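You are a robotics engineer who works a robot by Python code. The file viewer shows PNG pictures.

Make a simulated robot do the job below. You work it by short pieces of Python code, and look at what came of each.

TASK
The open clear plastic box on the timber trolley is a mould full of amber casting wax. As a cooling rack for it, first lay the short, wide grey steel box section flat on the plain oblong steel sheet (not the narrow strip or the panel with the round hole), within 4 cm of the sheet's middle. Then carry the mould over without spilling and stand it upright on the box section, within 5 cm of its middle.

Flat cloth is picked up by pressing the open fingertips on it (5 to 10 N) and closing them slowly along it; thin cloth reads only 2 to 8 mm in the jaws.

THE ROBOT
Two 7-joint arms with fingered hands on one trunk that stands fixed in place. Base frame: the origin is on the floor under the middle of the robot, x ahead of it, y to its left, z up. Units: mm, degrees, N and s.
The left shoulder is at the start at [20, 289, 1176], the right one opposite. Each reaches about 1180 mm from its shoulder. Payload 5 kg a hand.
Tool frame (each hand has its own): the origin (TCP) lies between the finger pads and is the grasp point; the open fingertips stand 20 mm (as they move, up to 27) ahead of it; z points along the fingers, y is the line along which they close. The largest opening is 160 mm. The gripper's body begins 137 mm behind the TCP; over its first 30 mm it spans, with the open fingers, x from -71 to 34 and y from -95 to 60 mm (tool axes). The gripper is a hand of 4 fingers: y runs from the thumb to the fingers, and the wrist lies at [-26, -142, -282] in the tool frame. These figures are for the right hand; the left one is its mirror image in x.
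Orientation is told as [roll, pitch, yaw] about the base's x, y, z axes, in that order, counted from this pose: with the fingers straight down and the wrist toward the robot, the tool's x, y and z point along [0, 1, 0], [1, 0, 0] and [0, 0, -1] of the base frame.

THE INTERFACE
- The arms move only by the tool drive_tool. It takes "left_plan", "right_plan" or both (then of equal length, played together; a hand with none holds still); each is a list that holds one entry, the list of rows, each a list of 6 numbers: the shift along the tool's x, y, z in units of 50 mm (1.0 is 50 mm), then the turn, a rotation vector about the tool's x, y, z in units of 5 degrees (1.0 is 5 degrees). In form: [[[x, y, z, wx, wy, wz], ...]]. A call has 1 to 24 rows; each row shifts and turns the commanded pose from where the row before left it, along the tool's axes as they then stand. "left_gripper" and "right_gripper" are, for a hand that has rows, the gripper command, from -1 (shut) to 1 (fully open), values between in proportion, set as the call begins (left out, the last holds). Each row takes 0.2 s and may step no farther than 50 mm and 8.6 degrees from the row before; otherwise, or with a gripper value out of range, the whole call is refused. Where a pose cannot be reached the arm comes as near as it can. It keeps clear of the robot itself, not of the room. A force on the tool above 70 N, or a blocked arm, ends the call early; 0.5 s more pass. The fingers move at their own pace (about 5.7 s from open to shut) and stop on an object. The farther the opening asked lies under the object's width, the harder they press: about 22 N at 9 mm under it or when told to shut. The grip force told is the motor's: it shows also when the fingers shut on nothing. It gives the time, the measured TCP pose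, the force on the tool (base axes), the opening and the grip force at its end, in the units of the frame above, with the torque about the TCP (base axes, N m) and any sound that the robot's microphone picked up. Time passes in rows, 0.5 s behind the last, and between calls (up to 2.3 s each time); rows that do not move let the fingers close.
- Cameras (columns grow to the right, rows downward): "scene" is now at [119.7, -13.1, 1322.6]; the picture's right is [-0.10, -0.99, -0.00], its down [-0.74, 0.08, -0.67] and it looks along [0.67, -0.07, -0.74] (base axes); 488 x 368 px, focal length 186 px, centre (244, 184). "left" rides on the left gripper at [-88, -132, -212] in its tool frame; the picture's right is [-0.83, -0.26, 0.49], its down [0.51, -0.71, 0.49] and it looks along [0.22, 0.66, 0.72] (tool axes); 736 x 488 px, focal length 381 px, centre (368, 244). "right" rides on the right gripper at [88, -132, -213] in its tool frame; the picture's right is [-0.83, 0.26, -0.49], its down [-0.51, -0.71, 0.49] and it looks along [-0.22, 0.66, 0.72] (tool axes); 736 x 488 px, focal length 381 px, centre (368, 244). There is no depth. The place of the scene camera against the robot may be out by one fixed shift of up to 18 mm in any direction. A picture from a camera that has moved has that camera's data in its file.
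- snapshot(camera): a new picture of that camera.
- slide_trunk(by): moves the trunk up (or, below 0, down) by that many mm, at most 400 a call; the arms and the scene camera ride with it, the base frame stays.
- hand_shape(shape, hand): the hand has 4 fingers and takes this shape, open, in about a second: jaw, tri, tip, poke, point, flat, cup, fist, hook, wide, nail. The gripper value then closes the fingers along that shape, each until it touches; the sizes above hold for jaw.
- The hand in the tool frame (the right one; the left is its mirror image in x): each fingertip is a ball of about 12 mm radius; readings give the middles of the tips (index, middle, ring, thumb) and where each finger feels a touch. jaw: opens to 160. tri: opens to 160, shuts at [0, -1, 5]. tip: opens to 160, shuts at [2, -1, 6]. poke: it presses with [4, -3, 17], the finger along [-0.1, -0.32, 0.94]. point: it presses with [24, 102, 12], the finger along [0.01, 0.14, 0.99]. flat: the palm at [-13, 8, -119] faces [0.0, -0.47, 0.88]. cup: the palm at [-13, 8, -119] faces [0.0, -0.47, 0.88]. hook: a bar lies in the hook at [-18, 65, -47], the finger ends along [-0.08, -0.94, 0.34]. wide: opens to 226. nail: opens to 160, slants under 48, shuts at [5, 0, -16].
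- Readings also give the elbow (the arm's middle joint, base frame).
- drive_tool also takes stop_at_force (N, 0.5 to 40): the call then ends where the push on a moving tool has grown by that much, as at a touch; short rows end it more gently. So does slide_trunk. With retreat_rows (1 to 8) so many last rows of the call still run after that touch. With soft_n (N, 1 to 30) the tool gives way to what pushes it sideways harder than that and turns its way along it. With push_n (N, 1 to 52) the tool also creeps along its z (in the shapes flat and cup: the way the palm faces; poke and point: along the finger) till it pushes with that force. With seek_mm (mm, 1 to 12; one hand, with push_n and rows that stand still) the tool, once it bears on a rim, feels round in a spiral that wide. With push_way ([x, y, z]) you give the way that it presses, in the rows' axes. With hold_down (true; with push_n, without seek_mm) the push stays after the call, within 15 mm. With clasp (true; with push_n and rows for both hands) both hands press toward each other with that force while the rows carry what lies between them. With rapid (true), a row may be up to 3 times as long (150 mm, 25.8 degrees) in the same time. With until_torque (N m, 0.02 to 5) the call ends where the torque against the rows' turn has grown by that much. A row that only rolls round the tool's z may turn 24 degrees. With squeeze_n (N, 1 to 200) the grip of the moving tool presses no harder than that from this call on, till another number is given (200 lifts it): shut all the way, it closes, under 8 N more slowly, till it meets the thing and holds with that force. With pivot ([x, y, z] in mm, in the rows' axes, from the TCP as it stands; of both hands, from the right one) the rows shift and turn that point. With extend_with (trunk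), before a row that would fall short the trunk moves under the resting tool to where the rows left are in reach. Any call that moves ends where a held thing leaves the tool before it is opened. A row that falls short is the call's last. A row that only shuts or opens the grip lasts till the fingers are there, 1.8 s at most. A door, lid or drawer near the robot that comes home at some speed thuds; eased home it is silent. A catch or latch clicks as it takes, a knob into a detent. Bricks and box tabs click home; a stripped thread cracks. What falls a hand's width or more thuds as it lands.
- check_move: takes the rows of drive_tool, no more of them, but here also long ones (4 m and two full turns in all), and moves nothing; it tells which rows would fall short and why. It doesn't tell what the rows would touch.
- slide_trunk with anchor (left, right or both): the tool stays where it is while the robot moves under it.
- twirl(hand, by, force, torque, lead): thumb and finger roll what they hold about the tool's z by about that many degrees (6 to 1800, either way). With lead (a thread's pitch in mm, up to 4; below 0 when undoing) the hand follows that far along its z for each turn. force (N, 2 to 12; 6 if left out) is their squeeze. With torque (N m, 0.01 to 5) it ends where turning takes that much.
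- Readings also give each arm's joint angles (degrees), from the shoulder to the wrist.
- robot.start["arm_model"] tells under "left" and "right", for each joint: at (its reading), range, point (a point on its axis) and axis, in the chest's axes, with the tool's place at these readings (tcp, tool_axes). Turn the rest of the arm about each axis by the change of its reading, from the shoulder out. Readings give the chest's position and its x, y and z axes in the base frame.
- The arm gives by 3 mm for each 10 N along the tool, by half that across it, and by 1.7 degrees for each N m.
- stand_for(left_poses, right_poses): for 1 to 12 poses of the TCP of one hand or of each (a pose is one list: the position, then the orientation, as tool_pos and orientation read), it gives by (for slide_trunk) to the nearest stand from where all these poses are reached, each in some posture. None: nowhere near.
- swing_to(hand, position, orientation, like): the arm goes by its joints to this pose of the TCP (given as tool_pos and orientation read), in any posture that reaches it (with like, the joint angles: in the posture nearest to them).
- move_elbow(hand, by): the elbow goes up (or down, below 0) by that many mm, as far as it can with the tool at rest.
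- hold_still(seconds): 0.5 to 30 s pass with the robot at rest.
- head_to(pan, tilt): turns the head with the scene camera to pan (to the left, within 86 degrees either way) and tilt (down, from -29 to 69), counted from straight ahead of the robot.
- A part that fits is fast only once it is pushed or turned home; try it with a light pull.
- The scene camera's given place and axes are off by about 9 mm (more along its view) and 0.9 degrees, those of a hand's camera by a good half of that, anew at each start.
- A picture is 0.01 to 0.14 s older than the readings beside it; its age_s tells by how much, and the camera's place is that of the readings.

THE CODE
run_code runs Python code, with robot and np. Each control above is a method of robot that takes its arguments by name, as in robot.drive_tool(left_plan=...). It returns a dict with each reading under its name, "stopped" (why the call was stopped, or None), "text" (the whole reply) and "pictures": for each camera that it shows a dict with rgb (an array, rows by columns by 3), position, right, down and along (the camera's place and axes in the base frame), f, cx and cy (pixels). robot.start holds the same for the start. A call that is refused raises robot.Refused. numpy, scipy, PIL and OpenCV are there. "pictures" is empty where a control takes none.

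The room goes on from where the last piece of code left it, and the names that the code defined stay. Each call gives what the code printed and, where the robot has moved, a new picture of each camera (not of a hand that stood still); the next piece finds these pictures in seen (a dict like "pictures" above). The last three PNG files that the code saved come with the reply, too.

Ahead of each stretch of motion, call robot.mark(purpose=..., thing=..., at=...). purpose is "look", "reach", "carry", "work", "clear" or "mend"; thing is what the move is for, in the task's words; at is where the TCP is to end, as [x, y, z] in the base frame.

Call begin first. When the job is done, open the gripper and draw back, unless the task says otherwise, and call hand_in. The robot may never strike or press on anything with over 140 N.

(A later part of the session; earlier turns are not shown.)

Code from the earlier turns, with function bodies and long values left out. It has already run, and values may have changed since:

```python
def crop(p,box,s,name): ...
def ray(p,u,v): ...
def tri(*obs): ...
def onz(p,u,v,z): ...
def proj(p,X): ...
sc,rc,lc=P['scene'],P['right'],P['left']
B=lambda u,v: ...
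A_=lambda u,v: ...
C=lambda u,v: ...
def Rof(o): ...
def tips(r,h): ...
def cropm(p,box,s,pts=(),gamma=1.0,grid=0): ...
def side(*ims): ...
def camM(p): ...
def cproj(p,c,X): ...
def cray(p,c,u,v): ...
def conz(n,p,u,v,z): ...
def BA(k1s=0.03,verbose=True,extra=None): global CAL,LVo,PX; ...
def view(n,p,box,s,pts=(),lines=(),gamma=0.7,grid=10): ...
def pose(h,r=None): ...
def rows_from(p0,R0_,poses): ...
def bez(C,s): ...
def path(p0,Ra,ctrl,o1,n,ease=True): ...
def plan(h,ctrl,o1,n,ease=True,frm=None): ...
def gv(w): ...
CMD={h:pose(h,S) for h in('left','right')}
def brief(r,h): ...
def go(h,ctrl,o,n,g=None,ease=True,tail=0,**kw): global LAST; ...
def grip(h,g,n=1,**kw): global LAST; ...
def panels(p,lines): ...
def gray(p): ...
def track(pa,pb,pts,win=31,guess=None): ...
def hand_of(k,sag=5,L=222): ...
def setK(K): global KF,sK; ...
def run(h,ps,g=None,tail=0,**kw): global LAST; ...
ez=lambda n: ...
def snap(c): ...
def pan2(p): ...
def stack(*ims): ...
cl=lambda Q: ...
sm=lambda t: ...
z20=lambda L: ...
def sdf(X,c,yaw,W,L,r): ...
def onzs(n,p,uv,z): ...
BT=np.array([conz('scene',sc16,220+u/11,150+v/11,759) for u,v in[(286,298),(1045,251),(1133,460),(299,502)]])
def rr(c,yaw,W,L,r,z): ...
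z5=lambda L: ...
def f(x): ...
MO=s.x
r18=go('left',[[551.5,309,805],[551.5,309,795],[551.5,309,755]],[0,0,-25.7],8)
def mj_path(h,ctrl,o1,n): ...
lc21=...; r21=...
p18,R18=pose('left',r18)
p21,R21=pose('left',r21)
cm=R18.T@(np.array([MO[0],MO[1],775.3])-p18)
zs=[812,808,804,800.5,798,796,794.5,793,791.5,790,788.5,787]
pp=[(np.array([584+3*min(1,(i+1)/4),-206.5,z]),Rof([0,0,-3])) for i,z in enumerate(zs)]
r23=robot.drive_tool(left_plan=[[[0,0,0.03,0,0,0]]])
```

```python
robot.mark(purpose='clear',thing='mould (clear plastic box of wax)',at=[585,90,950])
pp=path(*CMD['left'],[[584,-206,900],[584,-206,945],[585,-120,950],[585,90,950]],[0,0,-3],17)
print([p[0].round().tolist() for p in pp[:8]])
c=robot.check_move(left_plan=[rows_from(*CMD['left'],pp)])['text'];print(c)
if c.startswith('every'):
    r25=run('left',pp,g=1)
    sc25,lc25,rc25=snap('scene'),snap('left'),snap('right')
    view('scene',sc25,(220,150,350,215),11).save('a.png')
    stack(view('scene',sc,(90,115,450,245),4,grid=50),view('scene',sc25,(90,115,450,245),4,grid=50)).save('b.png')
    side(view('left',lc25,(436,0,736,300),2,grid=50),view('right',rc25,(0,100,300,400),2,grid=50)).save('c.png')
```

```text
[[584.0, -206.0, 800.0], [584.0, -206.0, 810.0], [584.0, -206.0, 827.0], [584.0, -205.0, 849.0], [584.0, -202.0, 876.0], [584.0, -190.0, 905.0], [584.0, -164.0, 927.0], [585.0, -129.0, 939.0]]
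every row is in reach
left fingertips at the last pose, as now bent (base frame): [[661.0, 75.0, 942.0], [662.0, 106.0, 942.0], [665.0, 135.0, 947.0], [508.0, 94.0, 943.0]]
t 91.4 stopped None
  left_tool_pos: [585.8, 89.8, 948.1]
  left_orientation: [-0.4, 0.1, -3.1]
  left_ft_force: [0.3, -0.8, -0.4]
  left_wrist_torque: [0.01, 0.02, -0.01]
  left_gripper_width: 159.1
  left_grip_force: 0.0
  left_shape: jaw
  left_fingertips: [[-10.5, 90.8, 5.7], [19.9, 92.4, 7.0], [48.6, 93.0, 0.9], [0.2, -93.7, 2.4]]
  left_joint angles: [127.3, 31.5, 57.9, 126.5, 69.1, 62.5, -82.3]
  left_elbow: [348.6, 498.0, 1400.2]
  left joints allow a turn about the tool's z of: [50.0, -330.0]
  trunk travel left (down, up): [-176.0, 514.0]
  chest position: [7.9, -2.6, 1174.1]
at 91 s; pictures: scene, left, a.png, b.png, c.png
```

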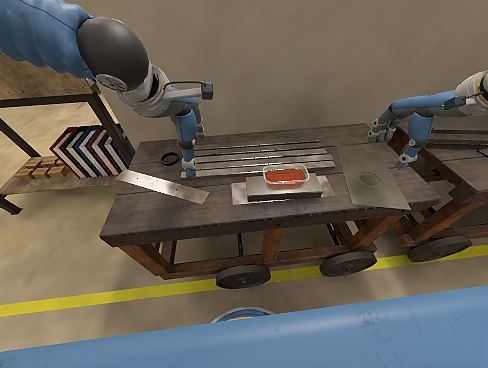

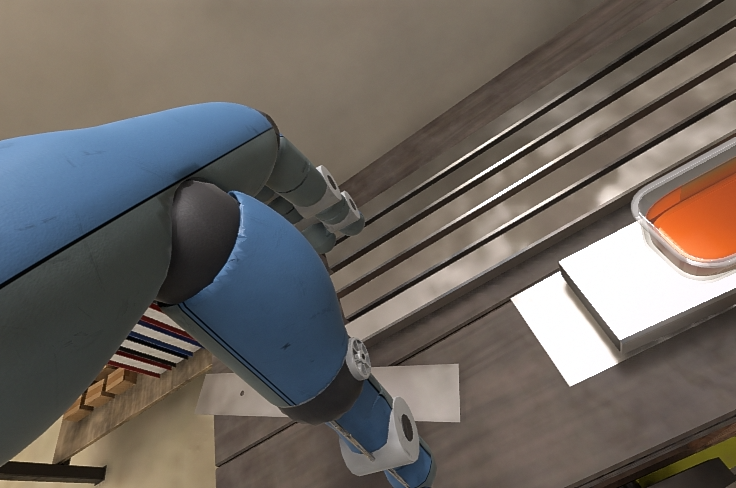

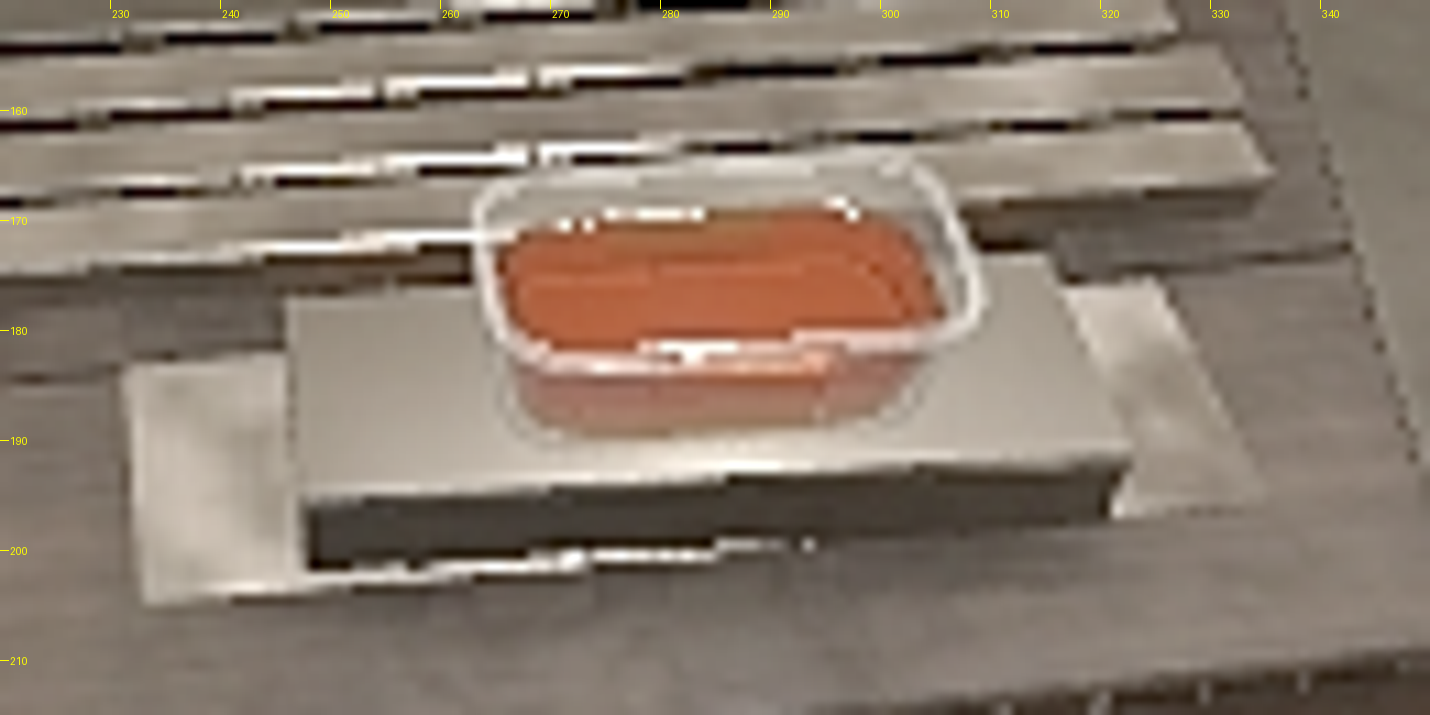

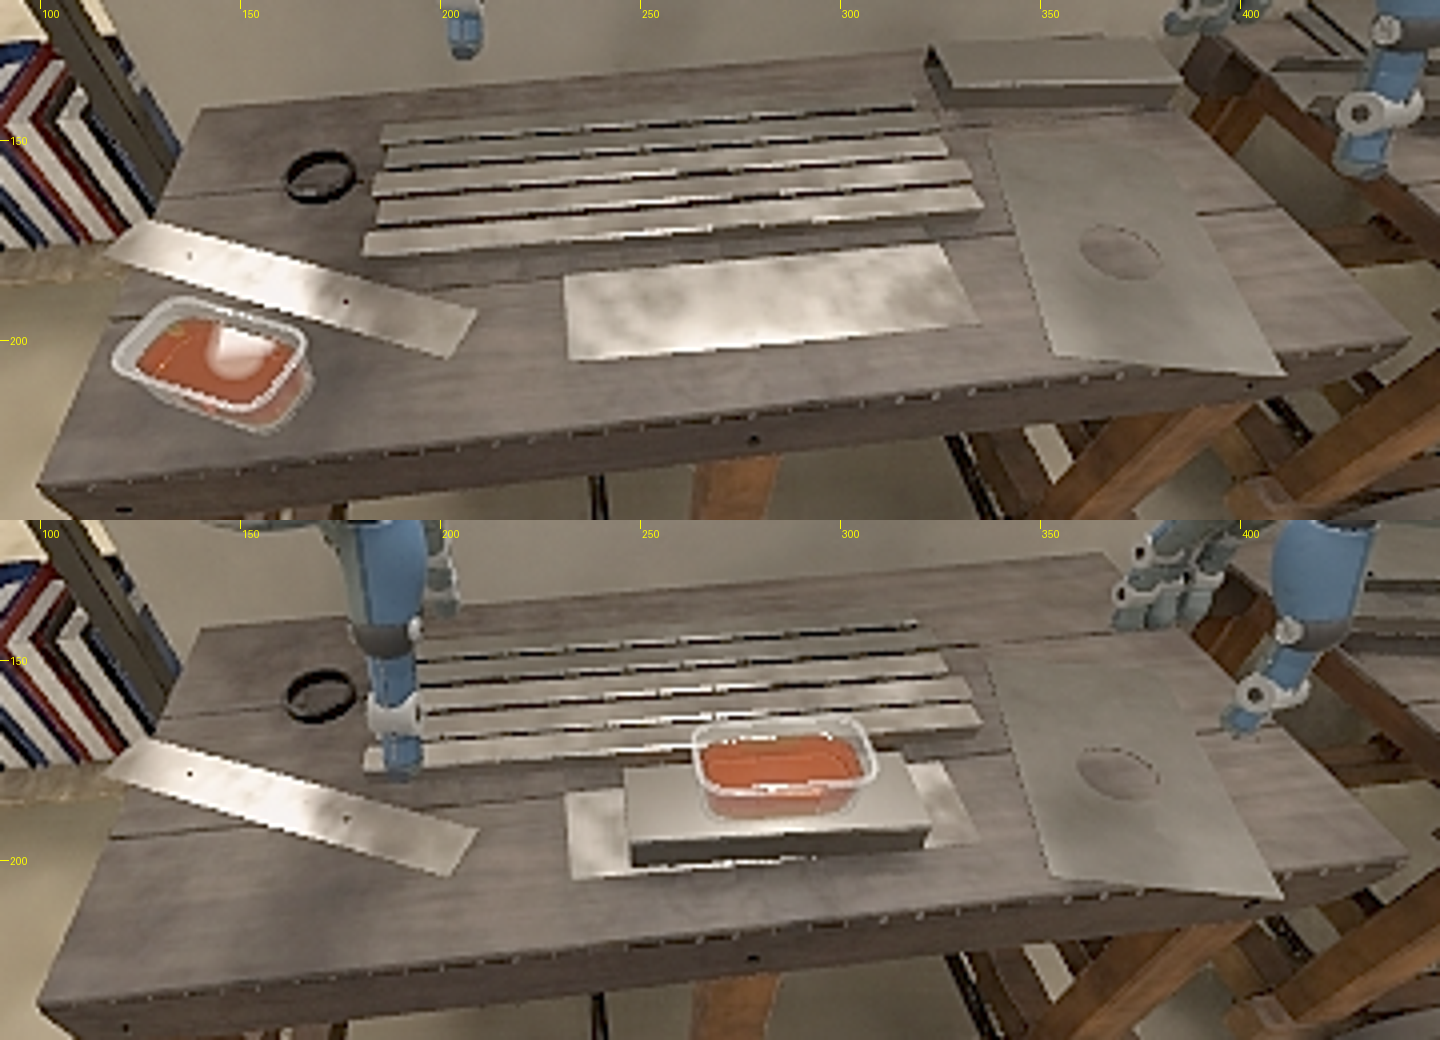

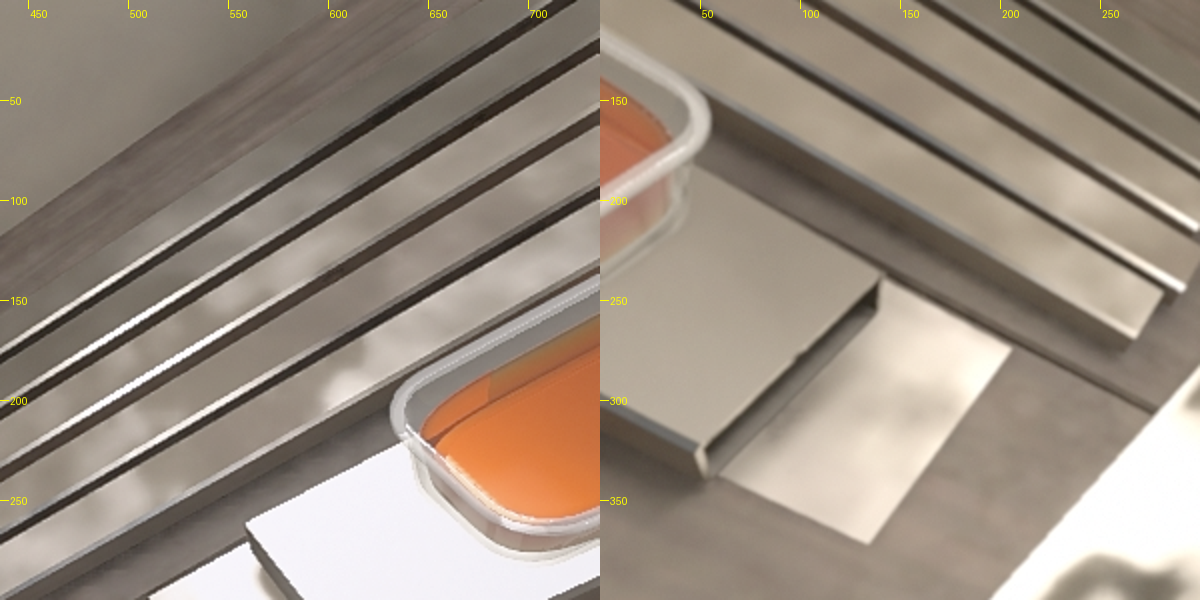

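Request:
hand_in()

```text
Handed in.
```

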